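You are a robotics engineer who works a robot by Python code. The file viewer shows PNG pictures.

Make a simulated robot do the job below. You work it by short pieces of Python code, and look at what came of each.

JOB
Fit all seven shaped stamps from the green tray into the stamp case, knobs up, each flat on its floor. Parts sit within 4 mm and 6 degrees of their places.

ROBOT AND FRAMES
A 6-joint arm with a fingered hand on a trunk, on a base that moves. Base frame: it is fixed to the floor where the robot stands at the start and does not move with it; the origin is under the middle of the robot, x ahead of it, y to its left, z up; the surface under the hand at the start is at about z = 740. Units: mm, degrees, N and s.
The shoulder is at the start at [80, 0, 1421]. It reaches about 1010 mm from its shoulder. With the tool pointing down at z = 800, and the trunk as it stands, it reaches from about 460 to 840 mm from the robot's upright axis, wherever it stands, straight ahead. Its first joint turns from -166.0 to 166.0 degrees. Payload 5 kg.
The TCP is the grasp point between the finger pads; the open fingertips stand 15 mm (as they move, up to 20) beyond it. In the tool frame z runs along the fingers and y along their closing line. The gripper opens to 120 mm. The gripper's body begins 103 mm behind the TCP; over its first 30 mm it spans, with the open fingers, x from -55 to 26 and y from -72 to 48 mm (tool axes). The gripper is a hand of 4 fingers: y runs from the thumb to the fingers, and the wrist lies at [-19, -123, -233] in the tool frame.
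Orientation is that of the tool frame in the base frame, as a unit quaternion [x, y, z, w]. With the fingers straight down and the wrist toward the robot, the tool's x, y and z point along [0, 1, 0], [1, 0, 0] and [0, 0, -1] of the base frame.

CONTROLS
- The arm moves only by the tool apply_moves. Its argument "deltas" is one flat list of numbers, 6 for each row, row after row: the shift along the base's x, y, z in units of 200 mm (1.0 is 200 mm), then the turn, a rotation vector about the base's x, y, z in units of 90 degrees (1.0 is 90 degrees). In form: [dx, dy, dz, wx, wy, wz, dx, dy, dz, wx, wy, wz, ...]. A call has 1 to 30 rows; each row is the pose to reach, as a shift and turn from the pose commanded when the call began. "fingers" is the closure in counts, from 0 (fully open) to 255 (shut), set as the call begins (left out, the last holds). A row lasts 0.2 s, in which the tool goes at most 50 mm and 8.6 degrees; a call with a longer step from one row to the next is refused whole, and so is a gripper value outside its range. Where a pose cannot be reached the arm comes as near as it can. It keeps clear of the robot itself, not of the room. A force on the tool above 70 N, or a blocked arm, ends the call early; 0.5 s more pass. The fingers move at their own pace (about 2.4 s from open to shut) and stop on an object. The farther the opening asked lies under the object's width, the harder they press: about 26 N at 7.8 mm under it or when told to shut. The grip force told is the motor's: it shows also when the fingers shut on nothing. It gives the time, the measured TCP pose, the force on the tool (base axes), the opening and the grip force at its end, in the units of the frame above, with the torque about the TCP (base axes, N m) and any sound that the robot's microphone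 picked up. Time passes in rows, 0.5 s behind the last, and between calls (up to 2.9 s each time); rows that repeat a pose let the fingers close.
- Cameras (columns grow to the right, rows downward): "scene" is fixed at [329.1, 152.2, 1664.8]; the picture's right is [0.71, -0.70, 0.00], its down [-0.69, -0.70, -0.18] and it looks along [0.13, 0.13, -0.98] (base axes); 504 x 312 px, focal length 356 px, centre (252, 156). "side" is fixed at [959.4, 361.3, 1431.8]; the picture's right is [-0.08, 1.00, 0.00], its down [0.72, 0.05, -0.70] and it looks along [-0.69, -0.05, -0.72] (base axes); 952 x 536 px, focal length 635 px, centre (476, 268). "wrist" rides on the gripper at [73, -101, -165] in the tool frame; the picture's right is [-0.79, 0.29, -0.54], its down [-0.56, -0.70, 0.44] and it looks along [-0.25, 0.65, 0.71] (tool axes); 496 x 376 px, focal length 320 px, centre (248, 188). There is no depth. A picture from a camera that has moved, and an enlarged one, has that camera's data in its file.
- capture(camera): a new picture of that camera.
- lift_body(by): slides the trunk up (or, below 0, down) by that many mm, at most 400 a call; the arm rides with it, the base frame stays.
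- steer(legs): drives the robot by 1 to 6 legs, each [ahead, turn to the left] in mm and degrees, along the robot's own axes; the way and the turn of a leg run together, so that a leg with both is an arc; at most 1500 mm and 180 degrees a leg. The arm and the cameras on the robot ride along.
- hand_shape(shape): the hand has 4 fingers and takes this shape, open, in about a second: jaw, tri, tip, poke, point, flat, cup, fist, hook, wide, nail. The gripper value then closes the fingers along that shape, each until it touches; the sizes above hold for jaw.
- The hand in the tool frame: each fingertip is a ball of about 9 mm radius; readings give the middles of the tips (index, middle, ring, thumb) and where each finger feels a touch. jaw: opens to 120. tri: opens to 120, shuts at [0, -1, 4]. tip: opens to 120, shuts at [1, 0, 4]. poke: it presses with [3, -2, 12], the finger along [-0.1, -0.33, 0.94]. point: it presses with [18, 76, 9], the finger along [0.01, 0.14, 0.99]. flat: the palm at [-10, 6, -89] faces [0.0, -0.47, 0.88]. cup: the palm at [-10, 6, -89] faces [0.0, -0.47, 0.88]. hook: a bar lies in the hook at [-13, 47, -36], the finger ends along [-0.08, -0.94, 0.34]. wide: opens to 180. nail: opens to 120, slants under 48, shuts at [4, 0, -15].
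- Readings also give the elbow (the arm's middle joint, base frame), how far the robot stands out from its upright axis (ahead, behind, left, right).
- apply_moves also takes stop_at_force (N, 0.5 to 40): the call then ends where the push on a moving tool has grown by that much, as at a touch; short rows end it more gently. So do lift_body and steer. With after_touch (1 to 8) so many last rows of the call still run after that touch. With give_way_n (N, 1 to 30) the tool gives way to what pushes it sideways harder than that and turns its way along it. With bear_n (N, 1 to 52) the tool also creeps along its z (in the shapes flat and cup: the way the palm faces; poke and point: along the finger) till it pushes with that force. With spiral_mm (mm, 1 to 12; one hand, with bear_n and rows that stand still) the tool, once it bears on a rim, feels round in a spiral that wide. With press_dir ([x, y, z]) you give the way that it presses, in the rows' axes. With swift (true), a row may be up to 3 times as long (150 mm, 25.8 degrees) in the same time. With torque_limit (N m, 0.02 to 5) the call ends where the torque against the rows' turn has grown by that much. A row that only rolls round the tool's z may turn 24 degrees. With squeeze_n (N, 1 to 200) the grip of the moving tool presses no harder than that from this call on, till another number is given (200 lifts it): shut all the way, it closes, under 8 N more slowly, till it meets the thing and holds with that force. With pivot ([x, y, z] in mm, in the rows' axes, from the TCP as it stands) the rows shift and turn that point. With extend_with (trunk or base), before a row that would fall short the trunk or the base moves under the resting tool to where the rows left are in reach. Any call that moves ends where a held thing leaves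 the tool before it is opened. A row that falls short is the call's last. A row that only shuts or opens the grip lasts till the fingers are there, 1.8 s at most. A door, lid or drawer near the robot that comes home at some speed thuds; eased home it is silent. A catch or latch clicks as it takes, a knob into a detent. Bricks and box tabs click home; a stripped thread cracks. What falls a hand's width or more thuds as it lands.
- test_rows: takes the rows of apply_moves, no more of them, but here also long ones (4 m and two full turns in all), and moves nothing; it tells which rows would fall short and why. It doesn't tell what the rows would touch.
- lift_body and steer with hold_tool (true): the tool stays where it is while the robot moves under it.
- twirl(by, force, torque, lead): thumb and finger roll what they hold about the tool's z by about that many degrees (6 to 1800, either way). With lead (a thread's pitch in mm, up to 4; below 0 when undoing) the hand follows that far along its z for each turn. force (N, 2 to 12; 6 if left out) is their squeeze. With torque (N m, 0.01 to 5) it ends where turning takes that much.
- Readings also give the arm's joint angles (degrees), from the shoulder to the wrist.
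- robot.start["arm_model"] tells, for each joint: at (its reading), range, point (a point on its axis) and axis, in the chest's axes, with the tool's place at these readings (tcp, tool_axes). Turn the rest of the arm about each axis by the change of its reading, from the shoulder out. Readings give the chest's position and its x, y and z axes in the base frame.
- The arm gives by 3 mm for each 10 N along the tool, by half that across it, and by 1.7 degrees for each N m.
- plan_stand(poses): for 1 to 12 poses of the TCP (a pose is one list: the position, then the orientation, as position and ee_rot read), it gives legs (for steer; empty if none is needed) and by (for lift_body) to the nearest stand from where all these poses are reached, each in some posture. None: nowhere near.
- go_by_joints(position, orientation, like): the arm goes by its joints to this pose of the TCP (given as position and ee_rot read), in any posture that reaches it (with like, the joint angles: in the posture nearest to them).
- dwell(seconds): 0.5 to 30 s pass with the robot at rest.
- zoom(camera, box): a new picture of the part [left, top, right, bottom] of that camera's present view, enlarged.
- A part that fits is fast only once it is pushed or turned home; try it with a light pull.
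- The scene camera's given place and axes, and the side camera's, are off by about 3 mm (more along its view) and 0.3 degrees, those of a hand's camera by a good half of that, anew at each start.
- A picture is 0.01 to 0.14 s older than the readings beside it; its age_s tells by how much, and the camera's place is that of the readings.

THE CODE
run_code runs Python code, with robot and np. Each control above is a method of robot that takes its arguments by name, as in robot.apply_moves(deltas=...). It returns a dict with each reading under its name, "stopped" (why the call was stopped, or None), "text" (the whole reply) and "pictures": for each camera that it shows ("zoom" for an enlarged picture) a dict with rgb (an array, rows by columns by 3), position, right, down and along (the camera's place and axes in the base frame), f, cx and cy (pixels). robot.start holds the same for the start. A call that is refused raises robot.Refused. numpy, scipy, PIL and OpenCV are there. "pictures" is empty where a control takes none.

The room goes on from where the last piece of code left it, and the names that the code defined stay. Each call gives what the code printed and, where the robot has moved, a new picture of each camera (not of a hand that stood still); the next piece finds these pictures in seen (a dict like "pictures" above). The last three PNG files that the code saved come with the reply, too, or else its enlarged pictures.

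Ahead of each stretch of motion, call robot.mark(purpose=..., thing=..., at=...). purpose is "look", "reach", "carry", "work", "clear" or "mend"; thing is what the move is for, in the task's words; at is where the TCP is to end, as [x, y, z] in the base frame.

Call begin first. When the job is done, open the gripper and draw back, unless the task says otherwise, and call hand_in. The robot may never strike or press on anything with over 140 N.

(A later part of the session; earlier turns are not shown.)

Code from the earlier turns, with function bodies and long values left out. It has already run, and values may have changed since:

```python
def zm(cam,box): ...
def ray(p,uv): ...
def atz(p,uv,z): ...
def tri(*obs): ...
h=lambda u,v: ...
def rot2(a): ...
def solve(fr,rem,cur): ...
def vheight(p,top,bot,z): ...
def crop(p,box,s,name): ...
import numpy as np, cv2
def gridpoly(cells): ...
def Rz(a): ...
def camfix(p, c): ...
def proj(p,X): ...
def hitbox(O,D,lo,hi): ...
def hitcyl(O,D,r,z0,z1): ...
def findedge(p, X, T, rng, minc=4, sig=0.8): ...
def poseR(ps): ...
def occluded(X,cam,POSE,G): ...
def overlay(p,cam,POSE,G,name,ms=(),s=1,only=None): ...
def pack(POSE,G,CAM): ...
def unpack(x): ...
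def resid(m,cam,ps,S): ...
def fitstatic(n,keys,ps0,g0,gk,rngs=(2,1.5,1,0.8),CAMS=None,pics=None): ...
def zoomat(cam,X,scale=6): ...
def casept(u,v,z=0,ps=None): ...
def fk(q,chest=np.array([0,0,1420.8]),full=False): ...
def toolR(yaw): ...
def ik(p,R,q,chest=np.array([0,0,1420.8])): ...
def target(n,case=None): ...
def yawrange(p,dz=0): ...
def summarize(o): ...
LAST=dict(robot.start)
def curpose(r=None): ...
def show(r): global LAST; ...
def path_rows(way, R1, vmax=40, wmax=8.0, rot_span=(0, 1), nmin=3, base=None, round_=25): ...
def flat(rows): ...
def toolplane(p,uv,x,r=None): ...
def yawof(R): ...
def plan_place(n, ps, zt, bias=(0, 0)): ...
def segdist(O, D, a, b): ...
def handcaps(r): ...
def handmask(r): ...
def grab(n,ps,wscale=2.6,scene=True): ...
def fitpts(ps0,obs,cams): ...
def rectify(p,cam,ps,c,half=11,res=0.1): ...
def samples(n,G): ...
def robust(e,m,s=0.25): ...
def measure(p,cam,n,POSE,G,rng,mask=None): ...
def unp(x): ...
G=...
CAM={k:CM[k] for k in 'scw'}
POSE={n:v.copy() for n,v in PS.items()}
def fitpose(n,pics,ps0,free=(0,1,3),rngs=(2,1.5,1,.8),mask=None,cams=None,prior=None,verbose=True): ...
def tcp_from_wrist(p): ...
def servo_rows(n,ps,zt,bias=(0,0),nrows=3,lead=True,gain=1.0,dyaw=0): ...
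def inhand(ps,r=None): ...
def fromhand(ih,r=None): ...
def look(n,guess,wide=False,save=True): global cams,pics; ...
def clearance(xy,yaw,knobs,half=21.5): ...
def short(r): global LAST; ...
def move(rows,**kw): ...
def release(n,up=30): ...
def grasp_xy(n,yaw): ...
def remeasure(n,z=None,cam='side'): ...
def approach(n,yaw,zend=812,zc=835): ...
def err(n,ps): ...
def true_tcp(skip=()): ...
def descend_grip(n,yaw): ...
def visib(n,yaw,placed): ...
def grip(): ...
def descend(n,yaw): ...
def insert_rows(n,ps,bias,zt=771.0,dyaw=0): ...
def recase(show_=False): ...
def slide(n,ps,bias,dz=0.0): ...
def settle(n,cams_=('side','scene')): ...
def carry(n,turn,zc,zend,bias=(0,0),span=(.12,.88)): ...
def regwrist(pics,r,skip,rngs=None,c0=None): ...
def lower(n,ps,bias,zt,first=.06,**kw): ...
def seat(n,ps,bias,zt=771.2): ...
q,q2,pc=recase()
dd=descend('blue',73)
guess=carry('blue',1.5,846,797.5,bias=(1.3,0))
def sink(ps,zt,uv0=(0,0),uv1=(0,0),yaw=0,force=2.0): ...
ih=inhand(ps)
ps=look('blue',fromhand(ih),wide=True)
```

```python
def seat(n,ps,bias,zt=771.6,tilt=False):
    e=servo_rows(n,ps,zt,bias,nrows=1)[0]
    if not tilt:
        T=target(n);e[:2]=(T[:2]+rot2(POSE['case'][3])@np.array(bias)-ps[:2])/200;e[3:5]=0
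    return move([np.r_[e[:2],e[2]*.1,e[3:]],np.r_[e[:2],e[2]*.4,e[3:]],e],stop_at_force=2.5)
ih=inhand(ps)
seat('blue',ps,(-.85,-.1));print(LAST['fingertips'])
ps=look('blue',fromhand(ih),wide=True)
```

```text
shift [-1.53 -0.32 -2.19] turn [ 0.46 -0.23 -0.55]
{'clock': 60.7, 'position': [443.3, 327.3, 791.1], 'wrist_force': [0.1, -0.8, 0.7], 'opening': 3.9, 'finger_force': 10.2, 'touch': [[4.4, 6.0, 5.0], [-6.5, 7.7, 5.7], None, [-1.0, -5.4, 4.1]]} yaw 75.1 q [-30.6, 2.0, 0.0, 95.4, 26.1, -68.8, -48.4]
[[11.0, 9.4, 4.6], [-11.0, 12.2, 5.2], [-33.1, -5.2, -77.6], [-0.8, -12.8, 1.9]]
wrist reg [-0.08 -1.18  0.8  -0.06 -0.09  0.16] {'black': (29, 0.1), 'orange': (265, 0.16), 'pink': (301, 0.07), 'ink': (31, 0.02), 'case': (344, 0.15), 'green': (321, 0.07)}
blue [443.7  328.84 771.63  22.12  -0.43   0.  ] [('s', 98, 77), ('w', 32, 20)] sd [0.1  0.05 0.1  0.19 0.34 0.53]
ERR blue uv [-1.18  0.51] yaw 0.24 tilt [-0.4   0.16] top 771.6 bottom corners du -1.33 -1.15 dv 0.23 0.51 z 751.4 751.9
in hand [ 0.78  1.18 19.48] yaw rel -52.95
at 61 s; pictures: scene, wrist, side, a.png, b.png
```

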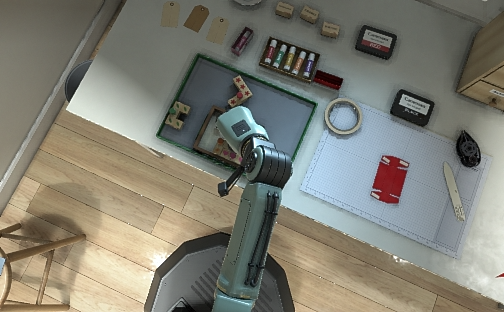

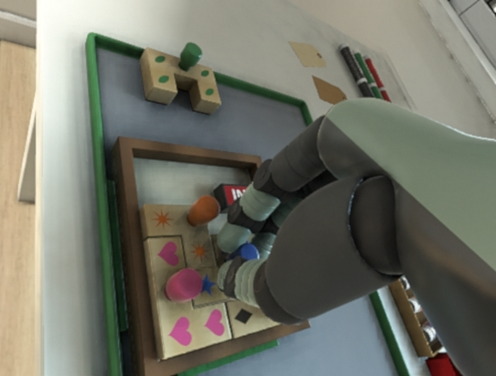

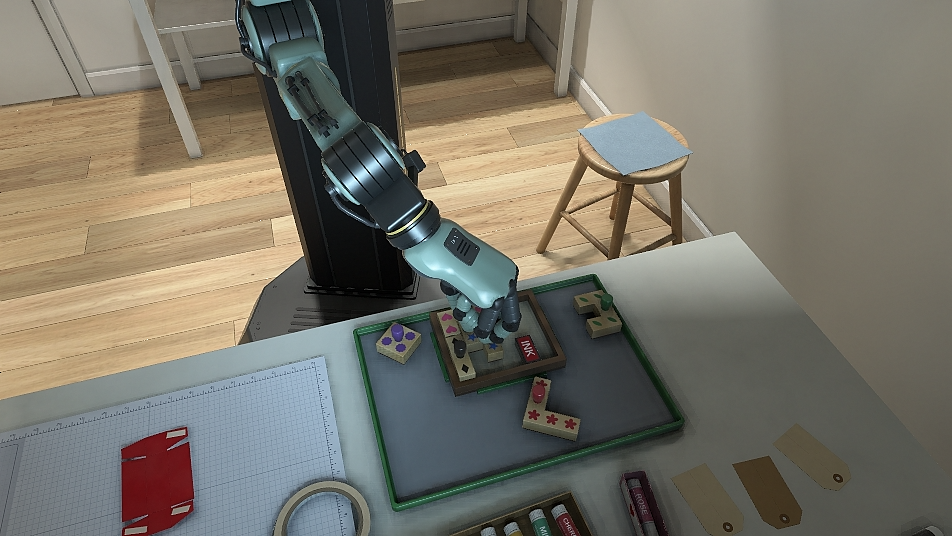

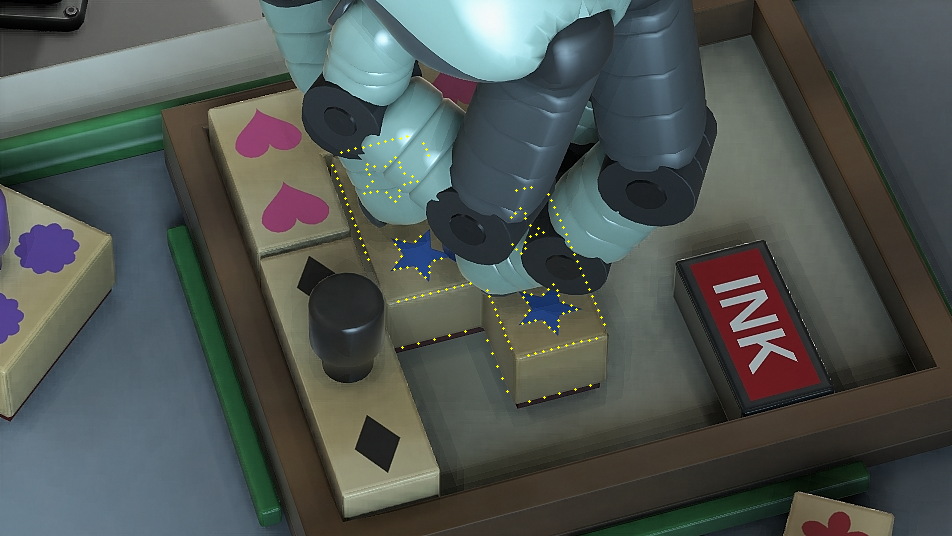

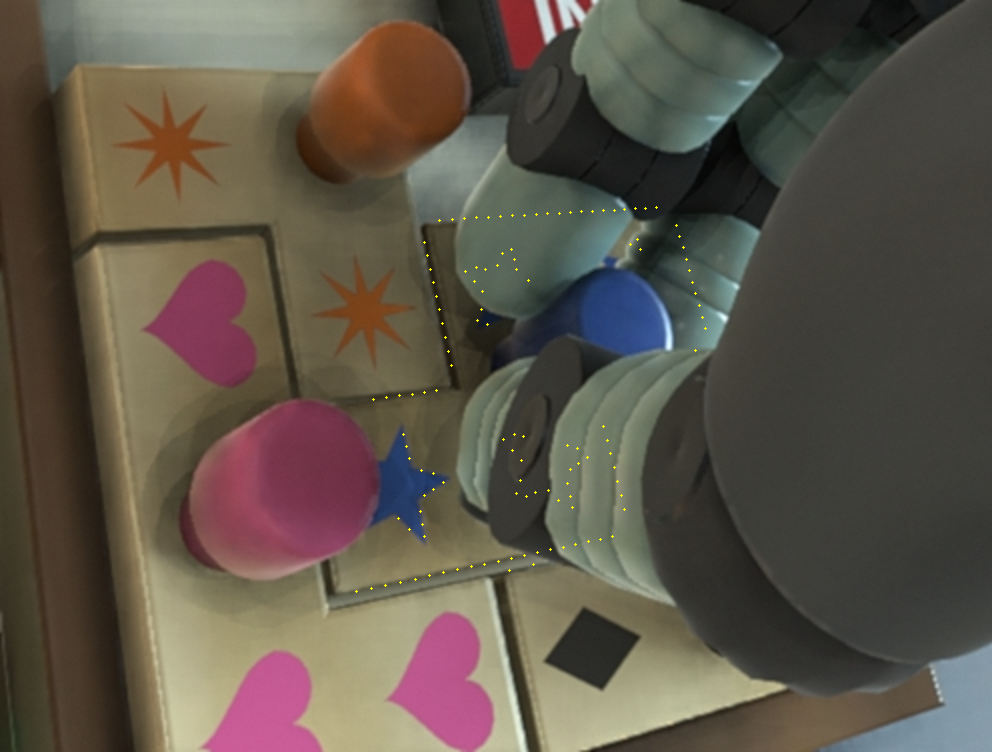

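```python
ih=inhand(ps)
d=rot2(POSE['case'][3])@np.array([0.1,-.6])
move([[d[0]/200,d[1]/200,.15/200,0,0,-.2/90]])
ps=look('blue',fromhand(ih),wide=True)
```

```text
{'clock': 61.0, 'position': [443.0, 327.3, 789.5], 'wrist_force': [-0.3, -0.2, 0.6], 'opening': 3.9, 'finger_force': 10.4, 'touch': [[5.4, 5.5, 5.6], [-7.3, 8.3, 5.1], None, [-1.4, -4.9, 3.7]]} yaw 75.1 q [-30.5, 2.0, 0.0, 95.3, 26.1, -68.9, -48.6]
wrist reg [-0.52 -1.45  0.67 -0.08 -0.09  0.22] {'black': (18, 0.19), 'orange': (269, 0.15), 'pink': (308, 0.08), 'ink': (31, 0.03), 'case': (357, 0.16), 'green': (319, 0.07)}
blue [444.35 328.22 771.67  22.35  -0.37  -0.04] [('s', 98, 75), ('w', 33, 21)] sd [0.1  0.05 0.1  0.2  0.35 0.53]
ERR blue uv [-0.82 -0.31] yaw 0.47 tilt [-0.35  0.1 ] top 771.7 bottom corners du -1.03 -0.68 dv -0.7 -0.17 z 751.5 751.9
in hand [-0.36  0.82 17.88] yaw rel -52.73
at 61 s; pictures: scene, wrist, side, a.png, b.png
```

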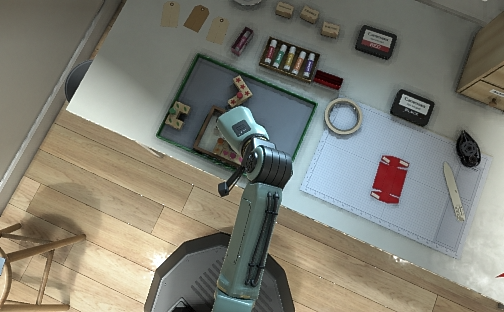

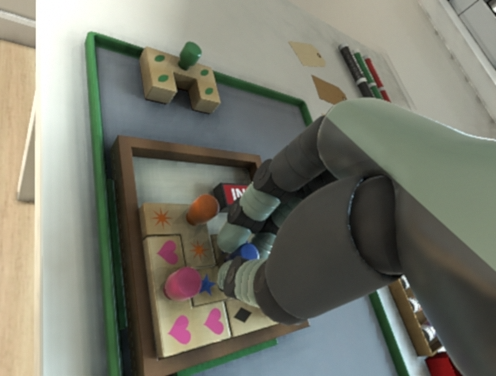

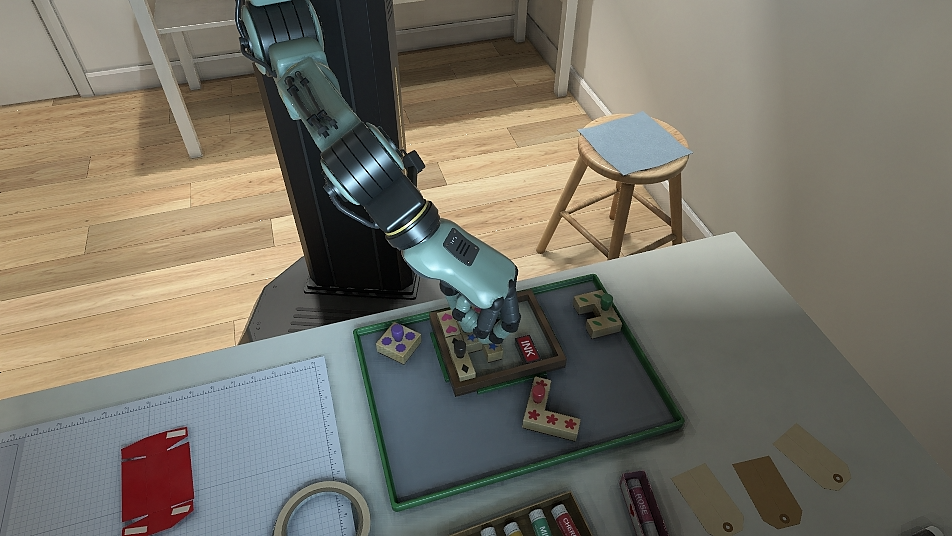

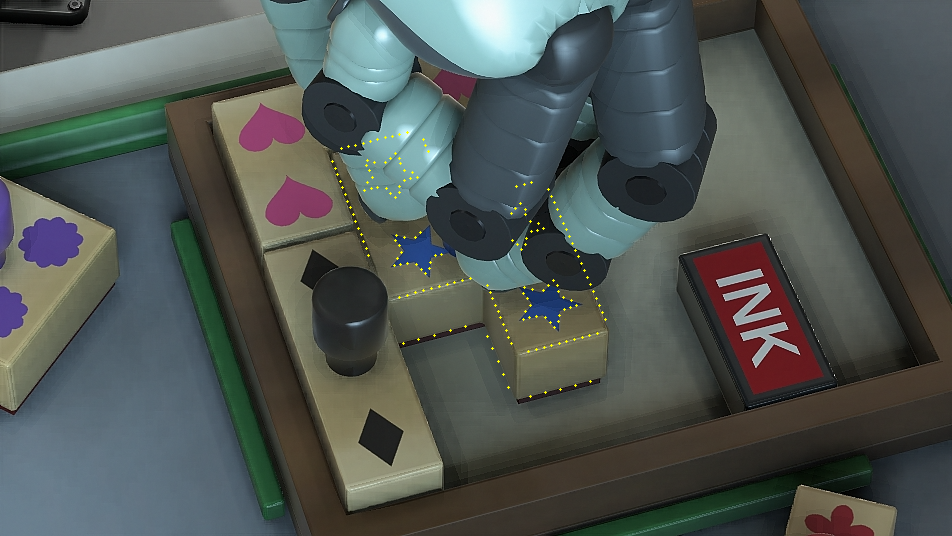

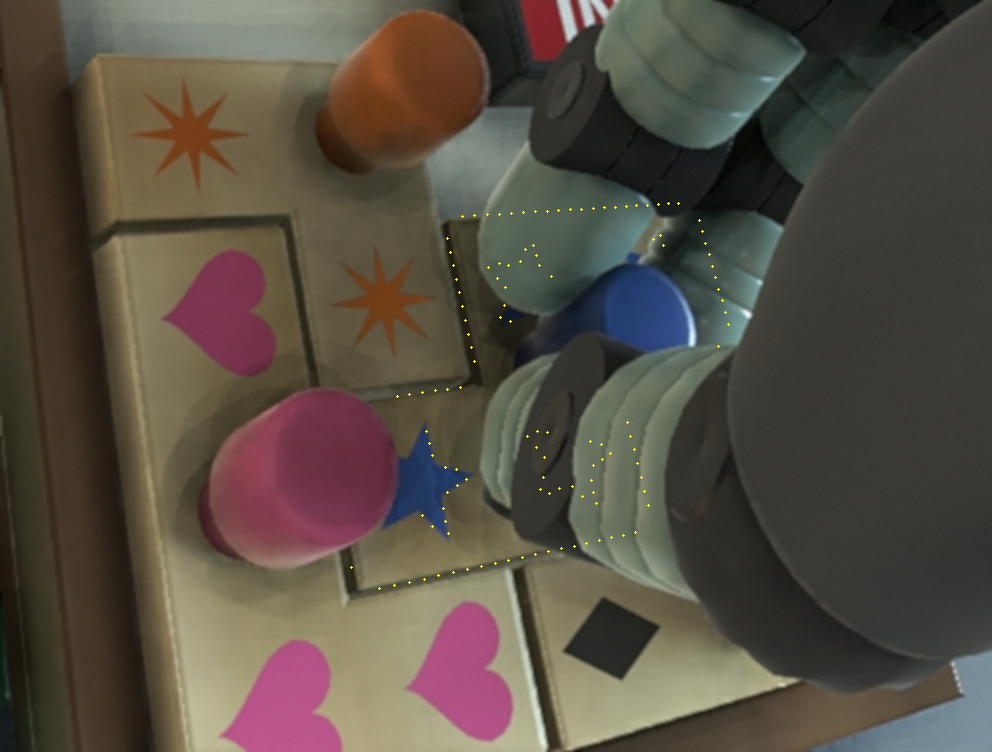

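```python
release('blue')
approach('green',68,zc=834)
q,p=remeasure('green');overlay(p,camfix(p,CAM['s']),POSE,G,'a.png',only=['green'])
POSE['blue']=POSE['blue'][:4]
q,q2,pc=recase()
for n in('pink','black','orange','blue'):settle(n)
p=zoomat('side',casept(0,0),4.5);overlay(p,camfix(p,CAM['s']),POSE,G,'b.png',s=2)
```

```text
{'clock': 63.4, 'position': [443.2, 326.1, 819.8], 'wrist_force': [0.6, 0.0, -0.1], 'opening': 27.7, 'finger_force': 0.1} yaw 75.1 q [-30.5, 2.1, 0.0, 100.4, 25.3, -73.5, -46.2]
{'clock': 65.7, 'position': [379.4, 496.6, 812.5], 'wrist_force': [-0.2, 0.9, 0.2], 'opening': 27.6, 'finger_force': 0.0} yaw 68.1 q [-54.2, 11.6, 0.0, 87.4, 9.1, -63.1, -15.4]
green [378.08 496.41 765.7   21.43] [('s', 221, 221)] sd [0.04 0.04 0.08]
   change [-0.05 -0.02  0.   -0.01]
case [436.79 349.19 765.    21.9 ] [('s0', 140, 83), ('s1', 157, 117), ('s2', 173, 113), ('s3', 199, 98)] sd [0.03 0.02 0.03]
ink [455.21 392.15 764.87  21.85] [('s', 60, 60)] sd [0.09 0.06 0.32]
case change uv [-0.02 -0.04] 0.019433613537270134 ink [ 0. -0.]
pink [407.46 301.83 771.64  21.83  -0.01  -0.21] [('s', 163, 141), ('c', 145, 106)] sd [0.03 0.03 0.06 0.07 0.19 0.19]
ERR pink uv [-0.88 -0.06] yaw -0.05 tilt [-0.08 -0.19] top 771.6 bottom corners du -0.85 -0.79 dv -0.12 -0.08 z 751.6 751.8
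ERR pink uv [-0.87 -0.06] yaw -0.07 tilt [0. 0.] top 771.7 bottom corners du -0.91 -0.83 dv -0.1 -0.04 z 751.7 751.7
black [477.46 305.93 771.67  21.84  -0.14  -0.33] [('s', 102, 98), ('c', 93, 83)] sd [0.05 0.03 0.09 0.08 0.77 0.35]
ERR black uv [-0.4  -0.33] yaw -0.04 tilt [-0.26 -0.26] top 771.7 bottom corners du -0.32 -0.3 dv -0.44 -0.4 z 751.5 751.9
ERR black uv [-0.37 -0.34] yaw -0.01 tilt [0. 0.] top 771.7 bottom corners du -0.38 -0.37 dv -0.34 -0.33 z 751.7 751.7
orange [ 411.88  350.87  771.85 -158.96    0.43   -0.21] [('s', 76, 62), ('c', 116, 82)] sd [0.06 0.04 0.16 0.13 0.45 0.27]
ERR orange uv [-0.51 -0.2 ] yaw -0.84 tilt [ 0.32 -0.36] top 771.8 bottom corners du -0.86 -0.23 dv -0.24 0.39 z 751.6 752.0
ERR orange uv [-0.5  -0.18] yaw -0.81 tilt [0. 0.] top 771.7 bottom corners du -0.96 -0.35 dv -0.33 0.28 z 751.7 751.7
blue [444.41 328.03 771.77  22.56  -0.16  -0.39] [('s', 177, 156), ('c', 151, 116)] sd [0.03 0.03 0.05 0.08 0.2  0.23]
ERR blue uv [-0.83 -0.51] yaw 0.68 tilt [-0.3 -0.3] top 771.8 bottom corners du -0.98 -0.47 dv -1.0 -0.23 z 751.6 751.9
ERR blue uv [-0.83 -0.51] yaw 0.70 tilt [0. 0.] top 771.7 bottom corners du -1.1 -0.57 dv -0.9 -0.11 z 751.7 751.7
at 66 s; pictures: scene, wrist, side, a.png, b.png
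```

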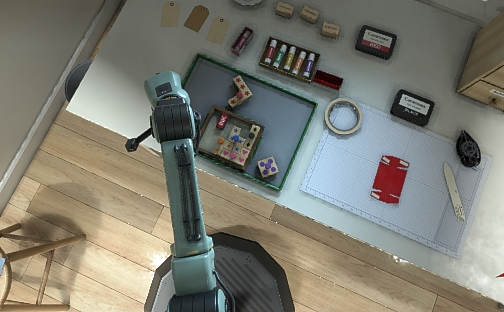

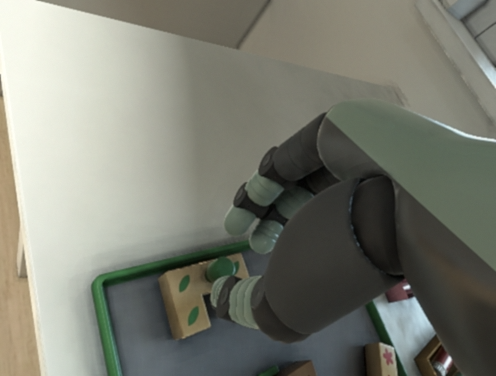

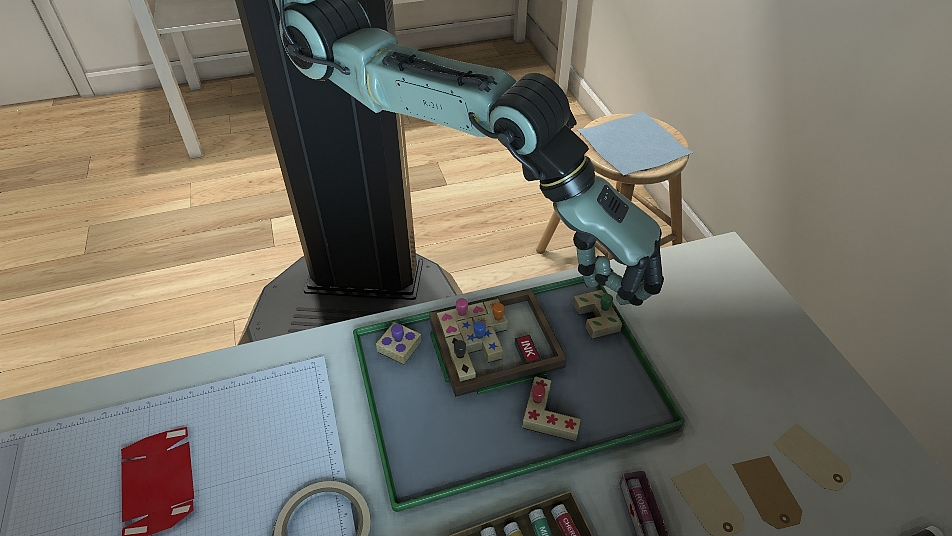

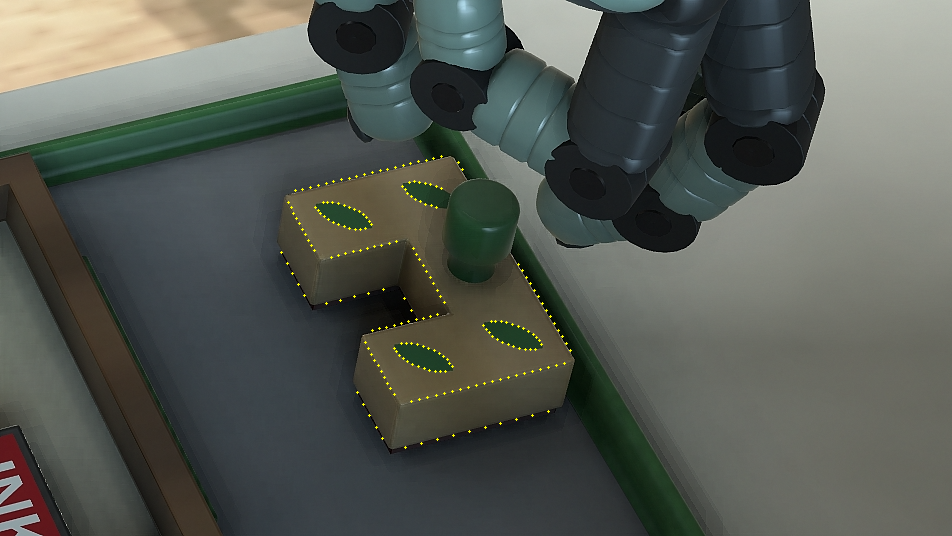

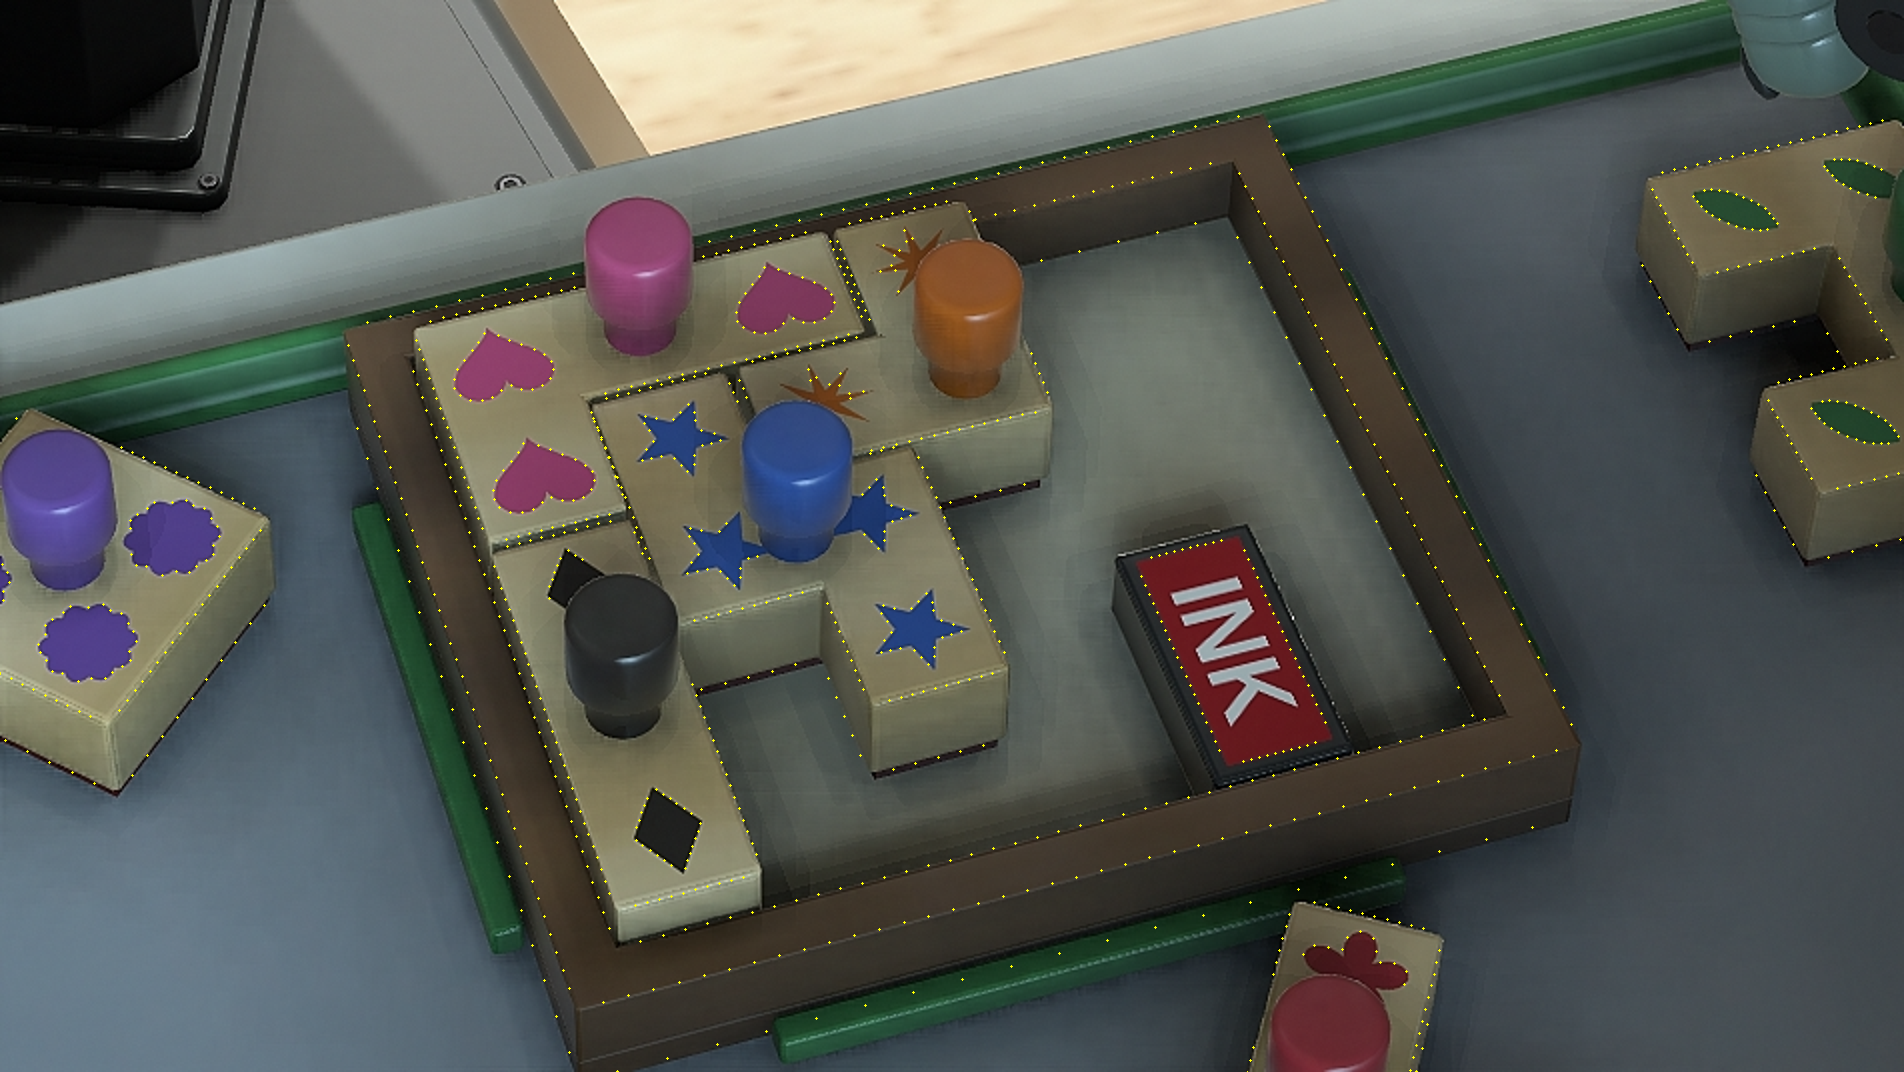

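```python
dd=descend('green',68);print(dd)
assert dd<3
grip()
guess=carry('green',-90,842,798,bias=(-.3,-.2))
ps=look('green',guess,wide=True)
```

```text
wrist reg [-0.77 -0.66  2.84  0.07 -0.11  0.21] {'green': (230, 0.06), 'case': (8, 0.31), 'red': (59, 0.12)}
tcp [378.27 496.78 812.41] read [379.4 496.6 812.5]
d [ -0.24  -0.63 -28.61]
{'clock': 66.8, 'position': [378.0, 494.2, 783.1], 'wrist_force': [-0.1, -0.2, 0.8], 'opening': 27.6, 'finger_force': 0.2} yaw 67.6 q [-54.3, 11.7, 0.0, 82.6, 9.2, -58.8, -15.5]
green [378.39 496.39 765.7   21.88] [('w', 86, 73)] sd [0.08 0.08 0.22]
0.258014991715709
{'clock': 68.5, 'position': [378.0, 494.4, 783.5], 'wrist_force': [0.1, 0.7, -0.4], 'opening': 5.0, 'finger_force': 9.8, 'touch': [[5.9, 6.3, 5.0], [-7.6, 7.2, 4.2], None, [-0.6, -6.7, 3.9]]} yaw 67.6 q [-54.3, 11.7, 0.0, 82.6, 9.2, -58.8, -15.5]
[[12.6, 9.7, 4.1], [-11.1, 12.0, 5.5], [-33.0, -8.1, -70.6], [0.6, -13.4, 3.8]]
wrist reg [-0.3   1.44  2.59  0.1  -0.29 -0.02] {'green': (152, 0.29), 'case': (22, 0.21), 'red': (68, 0.08)}
tcp [379.28 495.24 783.01] read [378.  494.4 783.5]
to [481.43 355.18 815.3 ] turn -89.55421622768051 ih [ 1.52  0.77 17.3 ]
{'clock': 72.1, 'position': [480.4, 354.2, 814.3], 'wrist_force': [0.0, 0.2, -0.2], 'opening': 5.0, 'finger_force': 10.7, 'touch': [[6.5, 5.9, 5.1], [-6.6, 6.8, 4.6], None, [-0.1, -6.2, 3.4]]} yaw -22.0 q [-53.8, 13.4, 0.0, 85.5, -35.5, -88.7, 73.3]
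16 [[12.1, 8.8, 3.9], [-11.1, 12.0, 5.5], [-32.6, -4.6, -78.5], [0.6, -13.5, 2.8]]
wrist reg [ 0.86 -0.12  1.42 -0.02 -0.07  0.03] {'blue': (66, 0.06), 'red': (330, 0.08), 'ink': (112, 0.04), 'case': (135, 0.05), 'purple': (38, 0.07), 'orange': (28, 0.1), 'pink': (31, 0.07)}
green [480.6  354.18 797.62 -70.88   1.84   0.43] [('s', 69, 65), ('w', 104, 101)] sd [0.06 0.06 0.15 0.16 0.28 0.38]
ERR green uv [-1.5  -0.73] yaw -2.76 tilt [ 1.86 -0.29] top 797.6 bottom corners du -2.97 0.2 dv -0.64 1.54 z 776.5 778.7
in hand [ 0.05  0.27 16.68] yaw rel -48.86
at 72 s; pictures: scene, wrist, side, c.png, a.png, b.png
```

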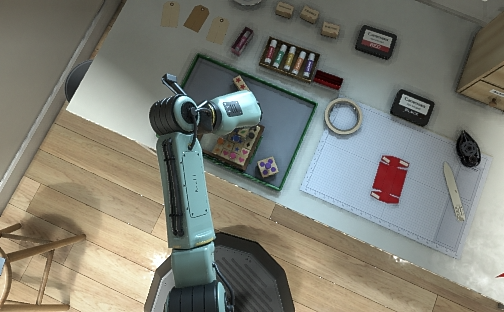

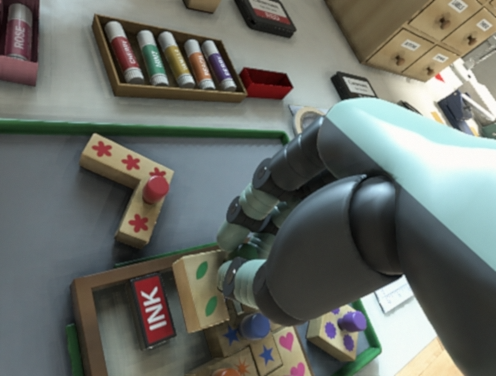

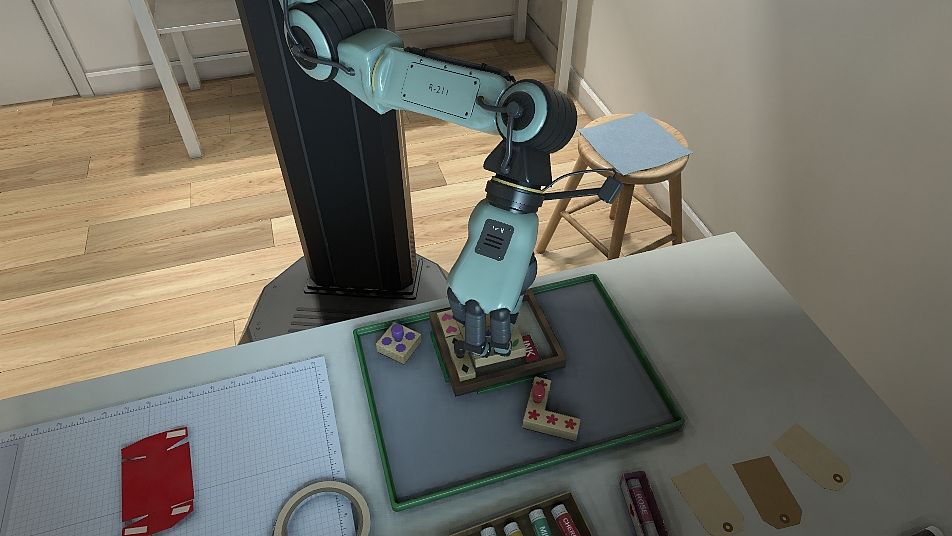

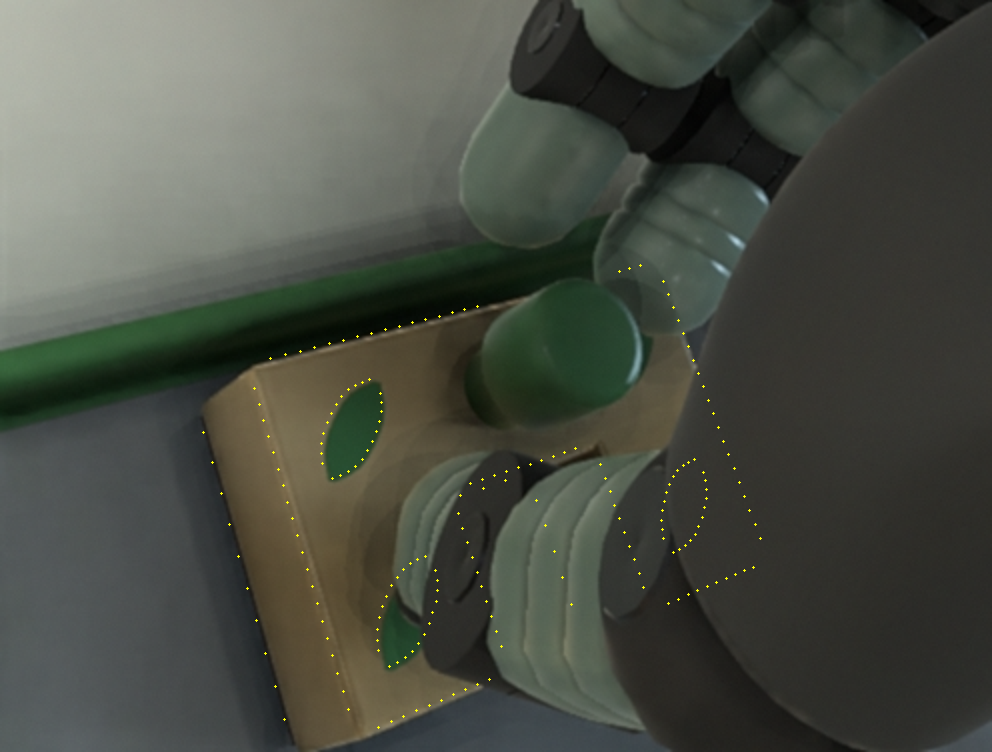

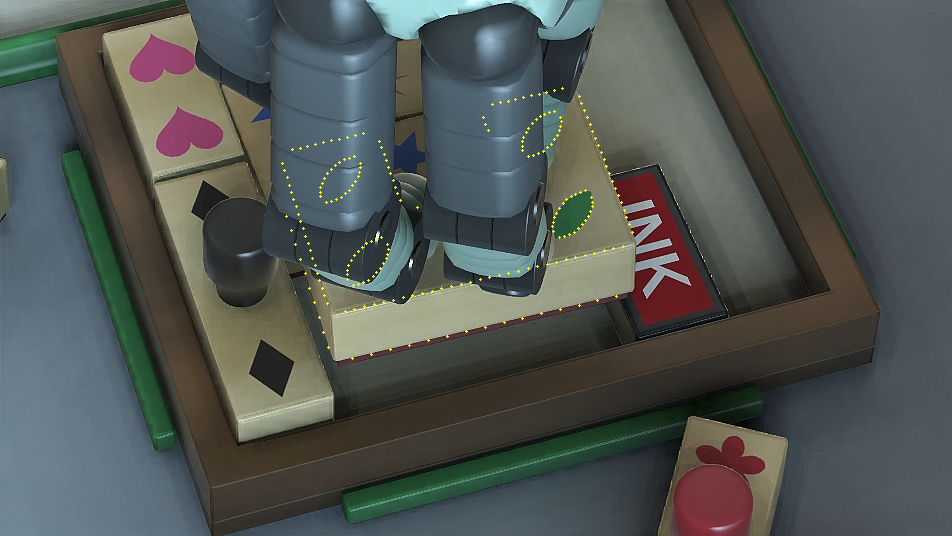

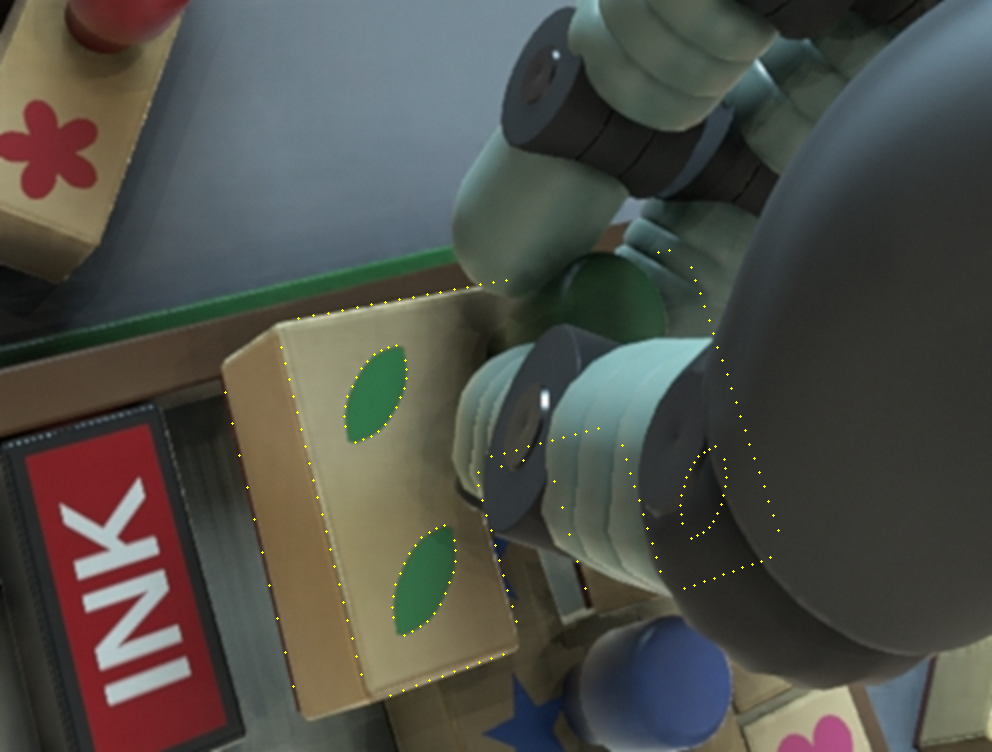

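```python
ih=inhand(ps)
move(servo_rows('green',ps,793.5,bias=(-.6,-.2)));print(LAST['fingertips'])
ps=look('green',fromhand(ih),wide=True)
```

```text
shift [ 0.49  1.34 -4.13] turn [-1.82 -0.47  2.76]
{'clock': 72.9, 'position': [482.0, 356.7, 811.5], 'wrist_force': [-0.3, -1.2, -0.5], 'opening': 5.0, 'finger_force': 10.6, 'touch': [[6.4, 6.0, 5.1], [-7.5, 7.0, 4.6], None, [-0.2, -6.3, 3.9]]} yaw -19.1 q [-54.2, 13.6, 0.0, 84.5, -36.3, -87.4, 71.0]
[[12.1, 8.8, 3.9], [-11.1, 12.0, 5.5], [-32.6, -4.6, -78.5], [0.6, -13.5, 2.8]]
wrist reg [ 0.49 -0.07  0.86 -0.07 -0.15  0.09] {'blue': (75, 0.06), 'red': (353, 0.08), 'ink': (112, 0.04), 'case': (142, 0.06), 'purple': (72, 0.1), 'orange': (15, 0.1), 'pink': (34, 0.07)}
green [481.35 355.74 794.41 -68.16  -0.04   0.21] [('s', 67, 63), ('w', 107, 103)] sd [0.05 0.06 0.15 0.17 0.28 0.4 ]
ERR green uv [-0.23  0.44] yaw -0.04 tilt [0.05 0.21] top 794.4 bottom corners du -0.32 -0.27 dv 0.45 0.48 z 774.3 774.6
in hand [-0.69 -0.5  17.11] yaw rel -49.05
at 73 s; pictures: scene, wrist, side, a.png, b.png
```

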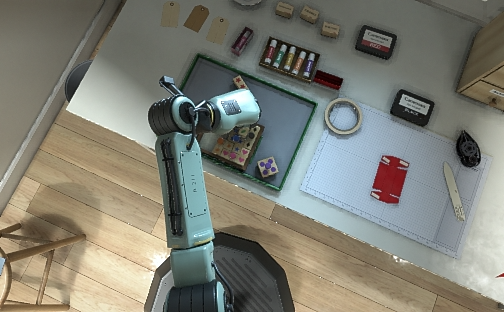

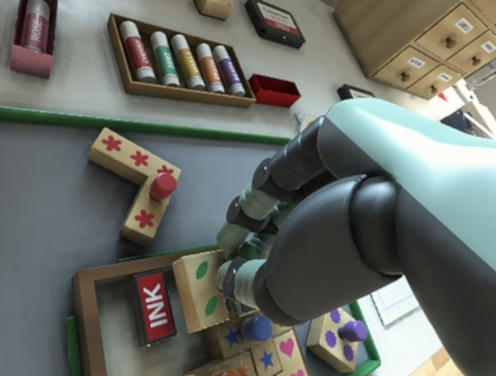

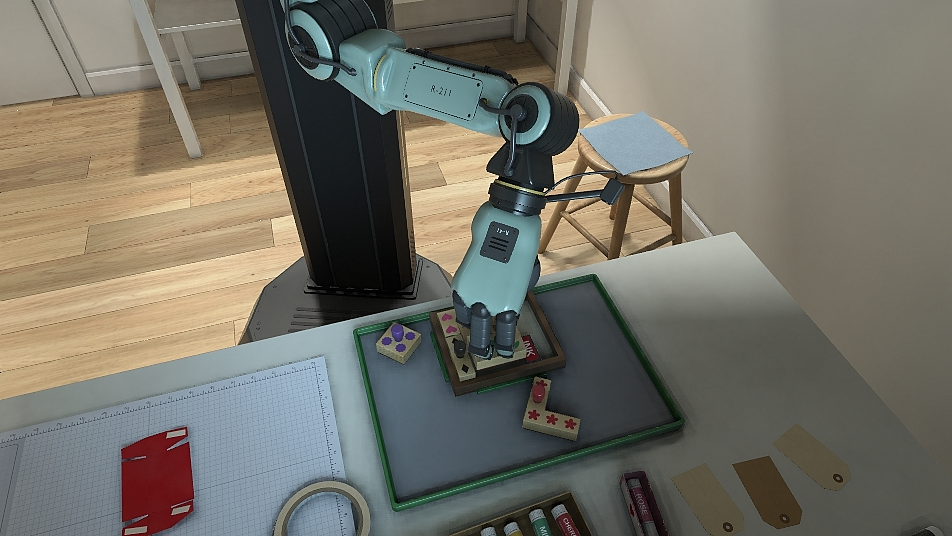

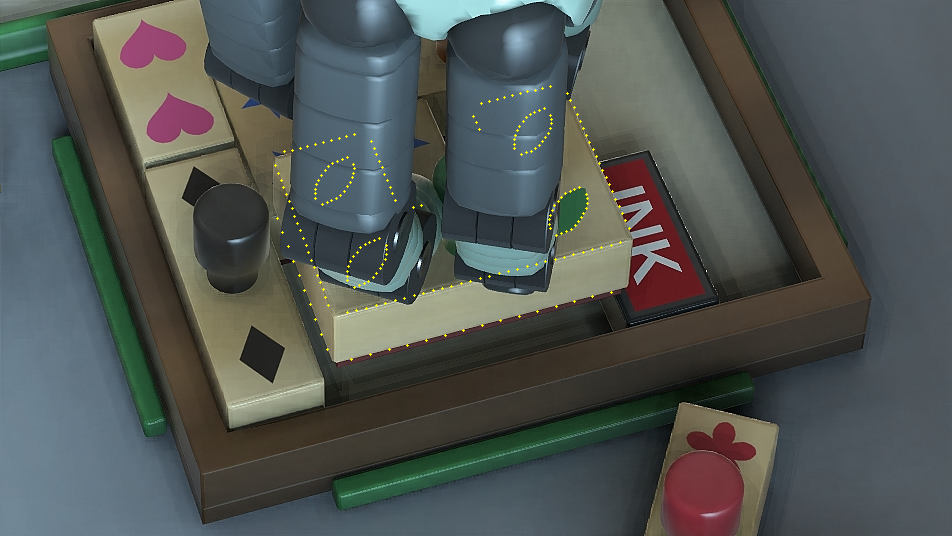

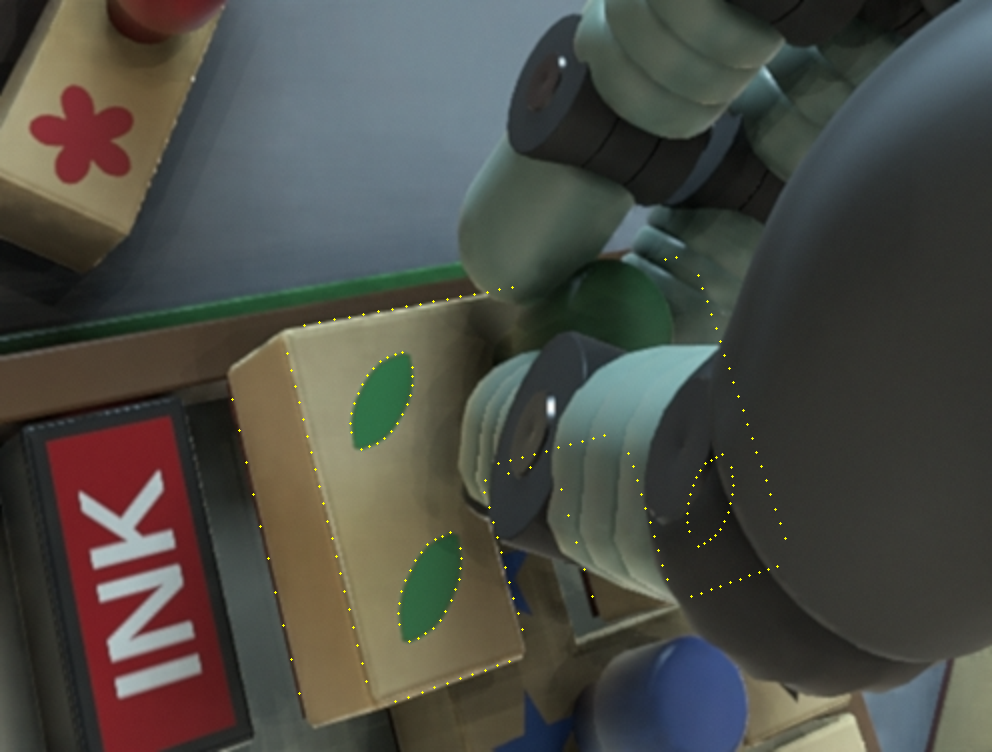

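```python
ih=inhand(ps)
def nudge(ps,du,dv,dz,dyaw=0,**kw):
    d=rot2(POSE['case'][3])@np.array([du,dv])
    return move([[d[0]/200,d[1]/200,dz/400,0,0,dyaw/90],[d[0]/200,d[1]/200,dz/200,0,0,dyaw/90]],**kw)
nudge(ps,-.25,-.55,-2.0)
ps=look('green',fromhand(ih),wide=True)
```

```text
{'clock': 73.6, 'position': [479.7, 357.6, 808.6], 'wrist_force': [0.0, 0.6, -0.6], 'opening': 5.0, 'finger_force': 10.6, 'touch': [[6.3, 6.0, 4.3], [-7.1, 7.1, 4.8], None, [0.6, -6.4, 4.1]]} yaw -19.1 q [-54.2, 13.4, 0.0, 84.3, -36.3, -87.2, 71.3]
wrist reg [ 0.46  0.63  1.13 -0.08 -0.18  0.12] {'blue': (70, 0.05), 'red': (359, 0.07), 'ink': (120, 0.04), 'case': (141, 0.05), 'purple': (56, 0.08), 'orange': (18, 0.07), 'pink': (28, 0.09)}
green [480.72 355.09 791.81 -68.2    0.02   0.13] [('s', 69, 67), ('w', 99, 95)] sd [0.06 0.07 0.16 0.18 0.29 0.44]
ERR green uv [-1.05  0.06] yaw -0.08 tilt [0.06 0.11] top 791.8 bottom corners du -1.14 -1.04 dv 0.07 0.13 z 771.8 771.9
in hand [-1.62  1.59 16.86] yaw rel -49.09
at 74 s; pictures: scene, wrist, side, a.png, b.png
```

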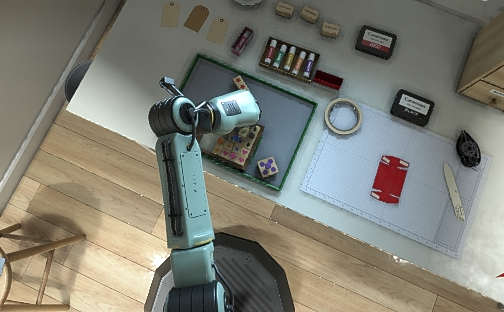

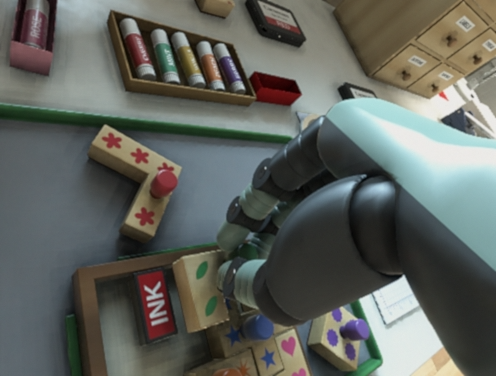

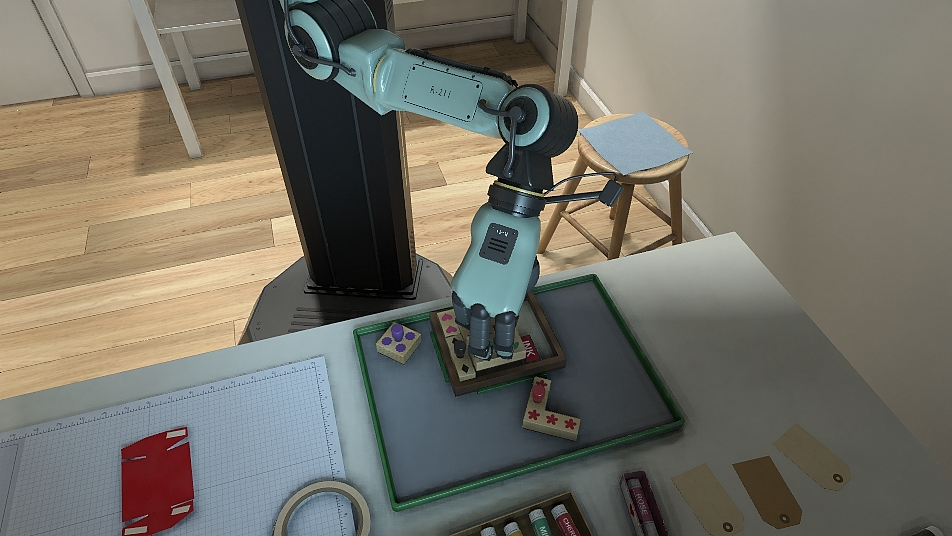

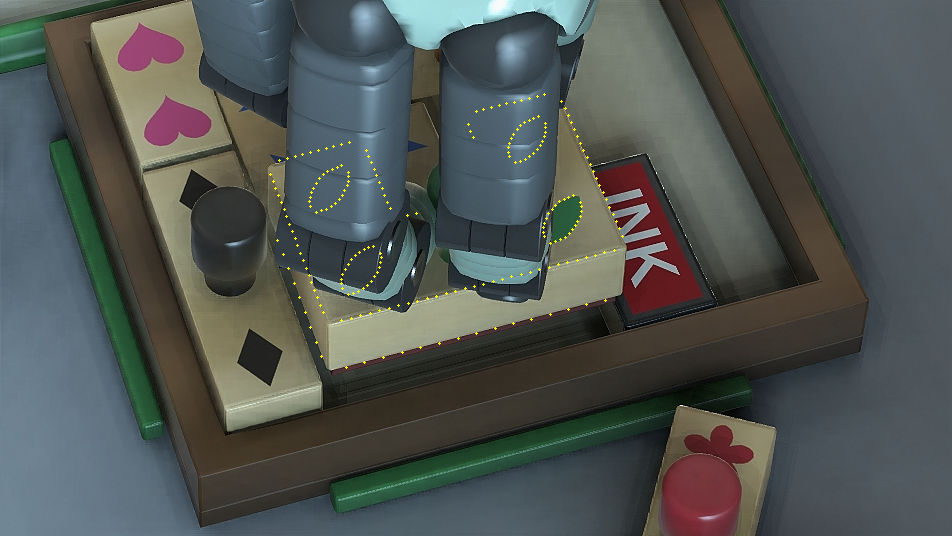

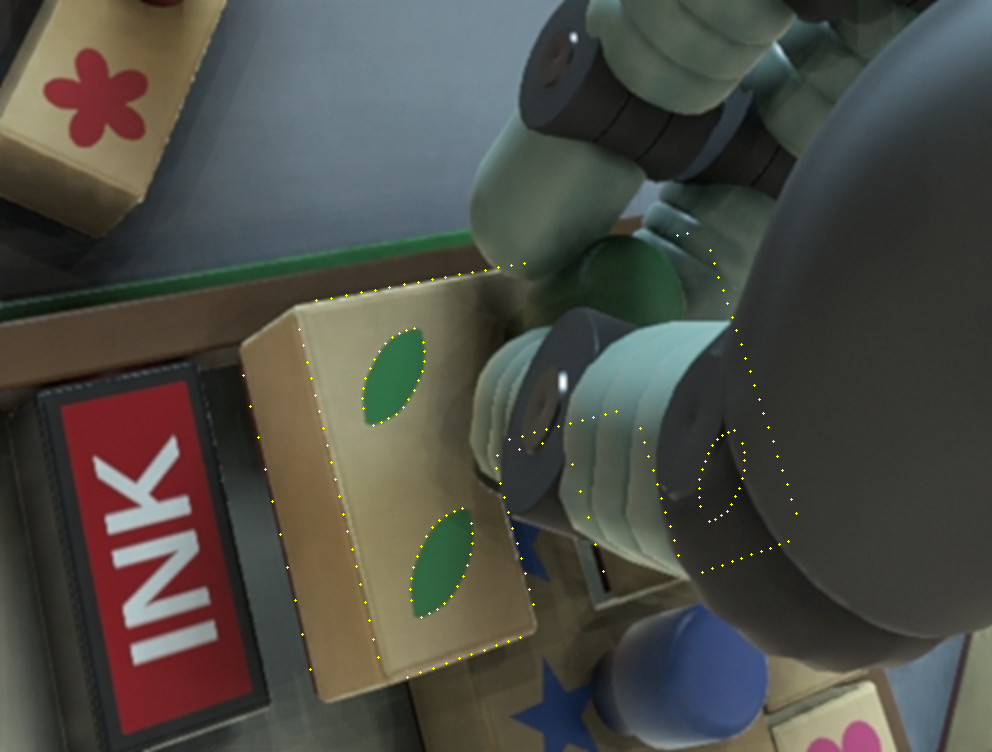

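```python
def sink(ps,zt,uv0=(0,0),uv1=(0,0),yaw=0,force=2.0,z0=9):
    Rc=rot2(POSE['case'][3]);H=ps[2]-zt;rows=[]
    for dz in(0.3,1.5,3,5,7.5,10.5,14.5,H-1,H):
        if dz>H:continue
        f=np.clip((dz-z0)/(H-z0),0,1);d=Rc@(np.array(uv0)*(1-f)+np.array(uv1)*f)
        rows.append([d[0]/200,d[1]/200,-dz/200,0,0,yaw/90])
    return move(rows,stop_at_force=force)
ih=inhand(ps)
sink(ps,773.0,(.4,-.2),(.9,-.2));print(LAST['fingertips'])
ps=look('green',fromhand(ih),wide=True)
```

```text
{'clock': 75.8, 'position': [482.4, 357.9, 790.6], 'wrist_force': [-0.5, 0.5, -0.8], 'opening': 5.0, 'finger_force': 10.5, 'touch': [[5.4, 6.1, 4.5], [-6.5, 6.8, 5.0], None, [-0.4, -5.5, 3.9]]} yaw -19.1 q [-54.1, 13.5, 0.0, 81.1, -36.4, -84.6, 73.0]
[[12.1, 8.8, 3.9], [-11.1, 12.0, 5.5], [-32.6, -4.6, -78.5], [0.6, -13.5, 2.8]]
wrist reg [ 0.67  0.12  1.19 -0.11 -0.03  0.19] {'blue': (75, 0.1), 'red': (406, 0.06), 'ink': (118, 0.03), 'case': (150, 0.05), 'purple': (74, 0.08), 'orange': (29, 0.09), 'pink': (39, 0.07)}
green [481.44 354.91 773.34 -68.09   0.16   0.  ] [('s', 44, 44), ('w', 93, 91)] sd [0.08 0.07 0.31 0.22 0.69 0.48]
ERR green uv [-0.45 -0.37] yaw 0.03 tilt [ 0.15 -0.06] top 773.3 bottom corners du -0.45 -0.41 dv -0.33 -0.31 z 753.2 753.4
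in hand [-2.7  -0.13 17.33] yaw rel -48.97
at 76 s; pictures: scene, wrist, side, a.png, b.png
```

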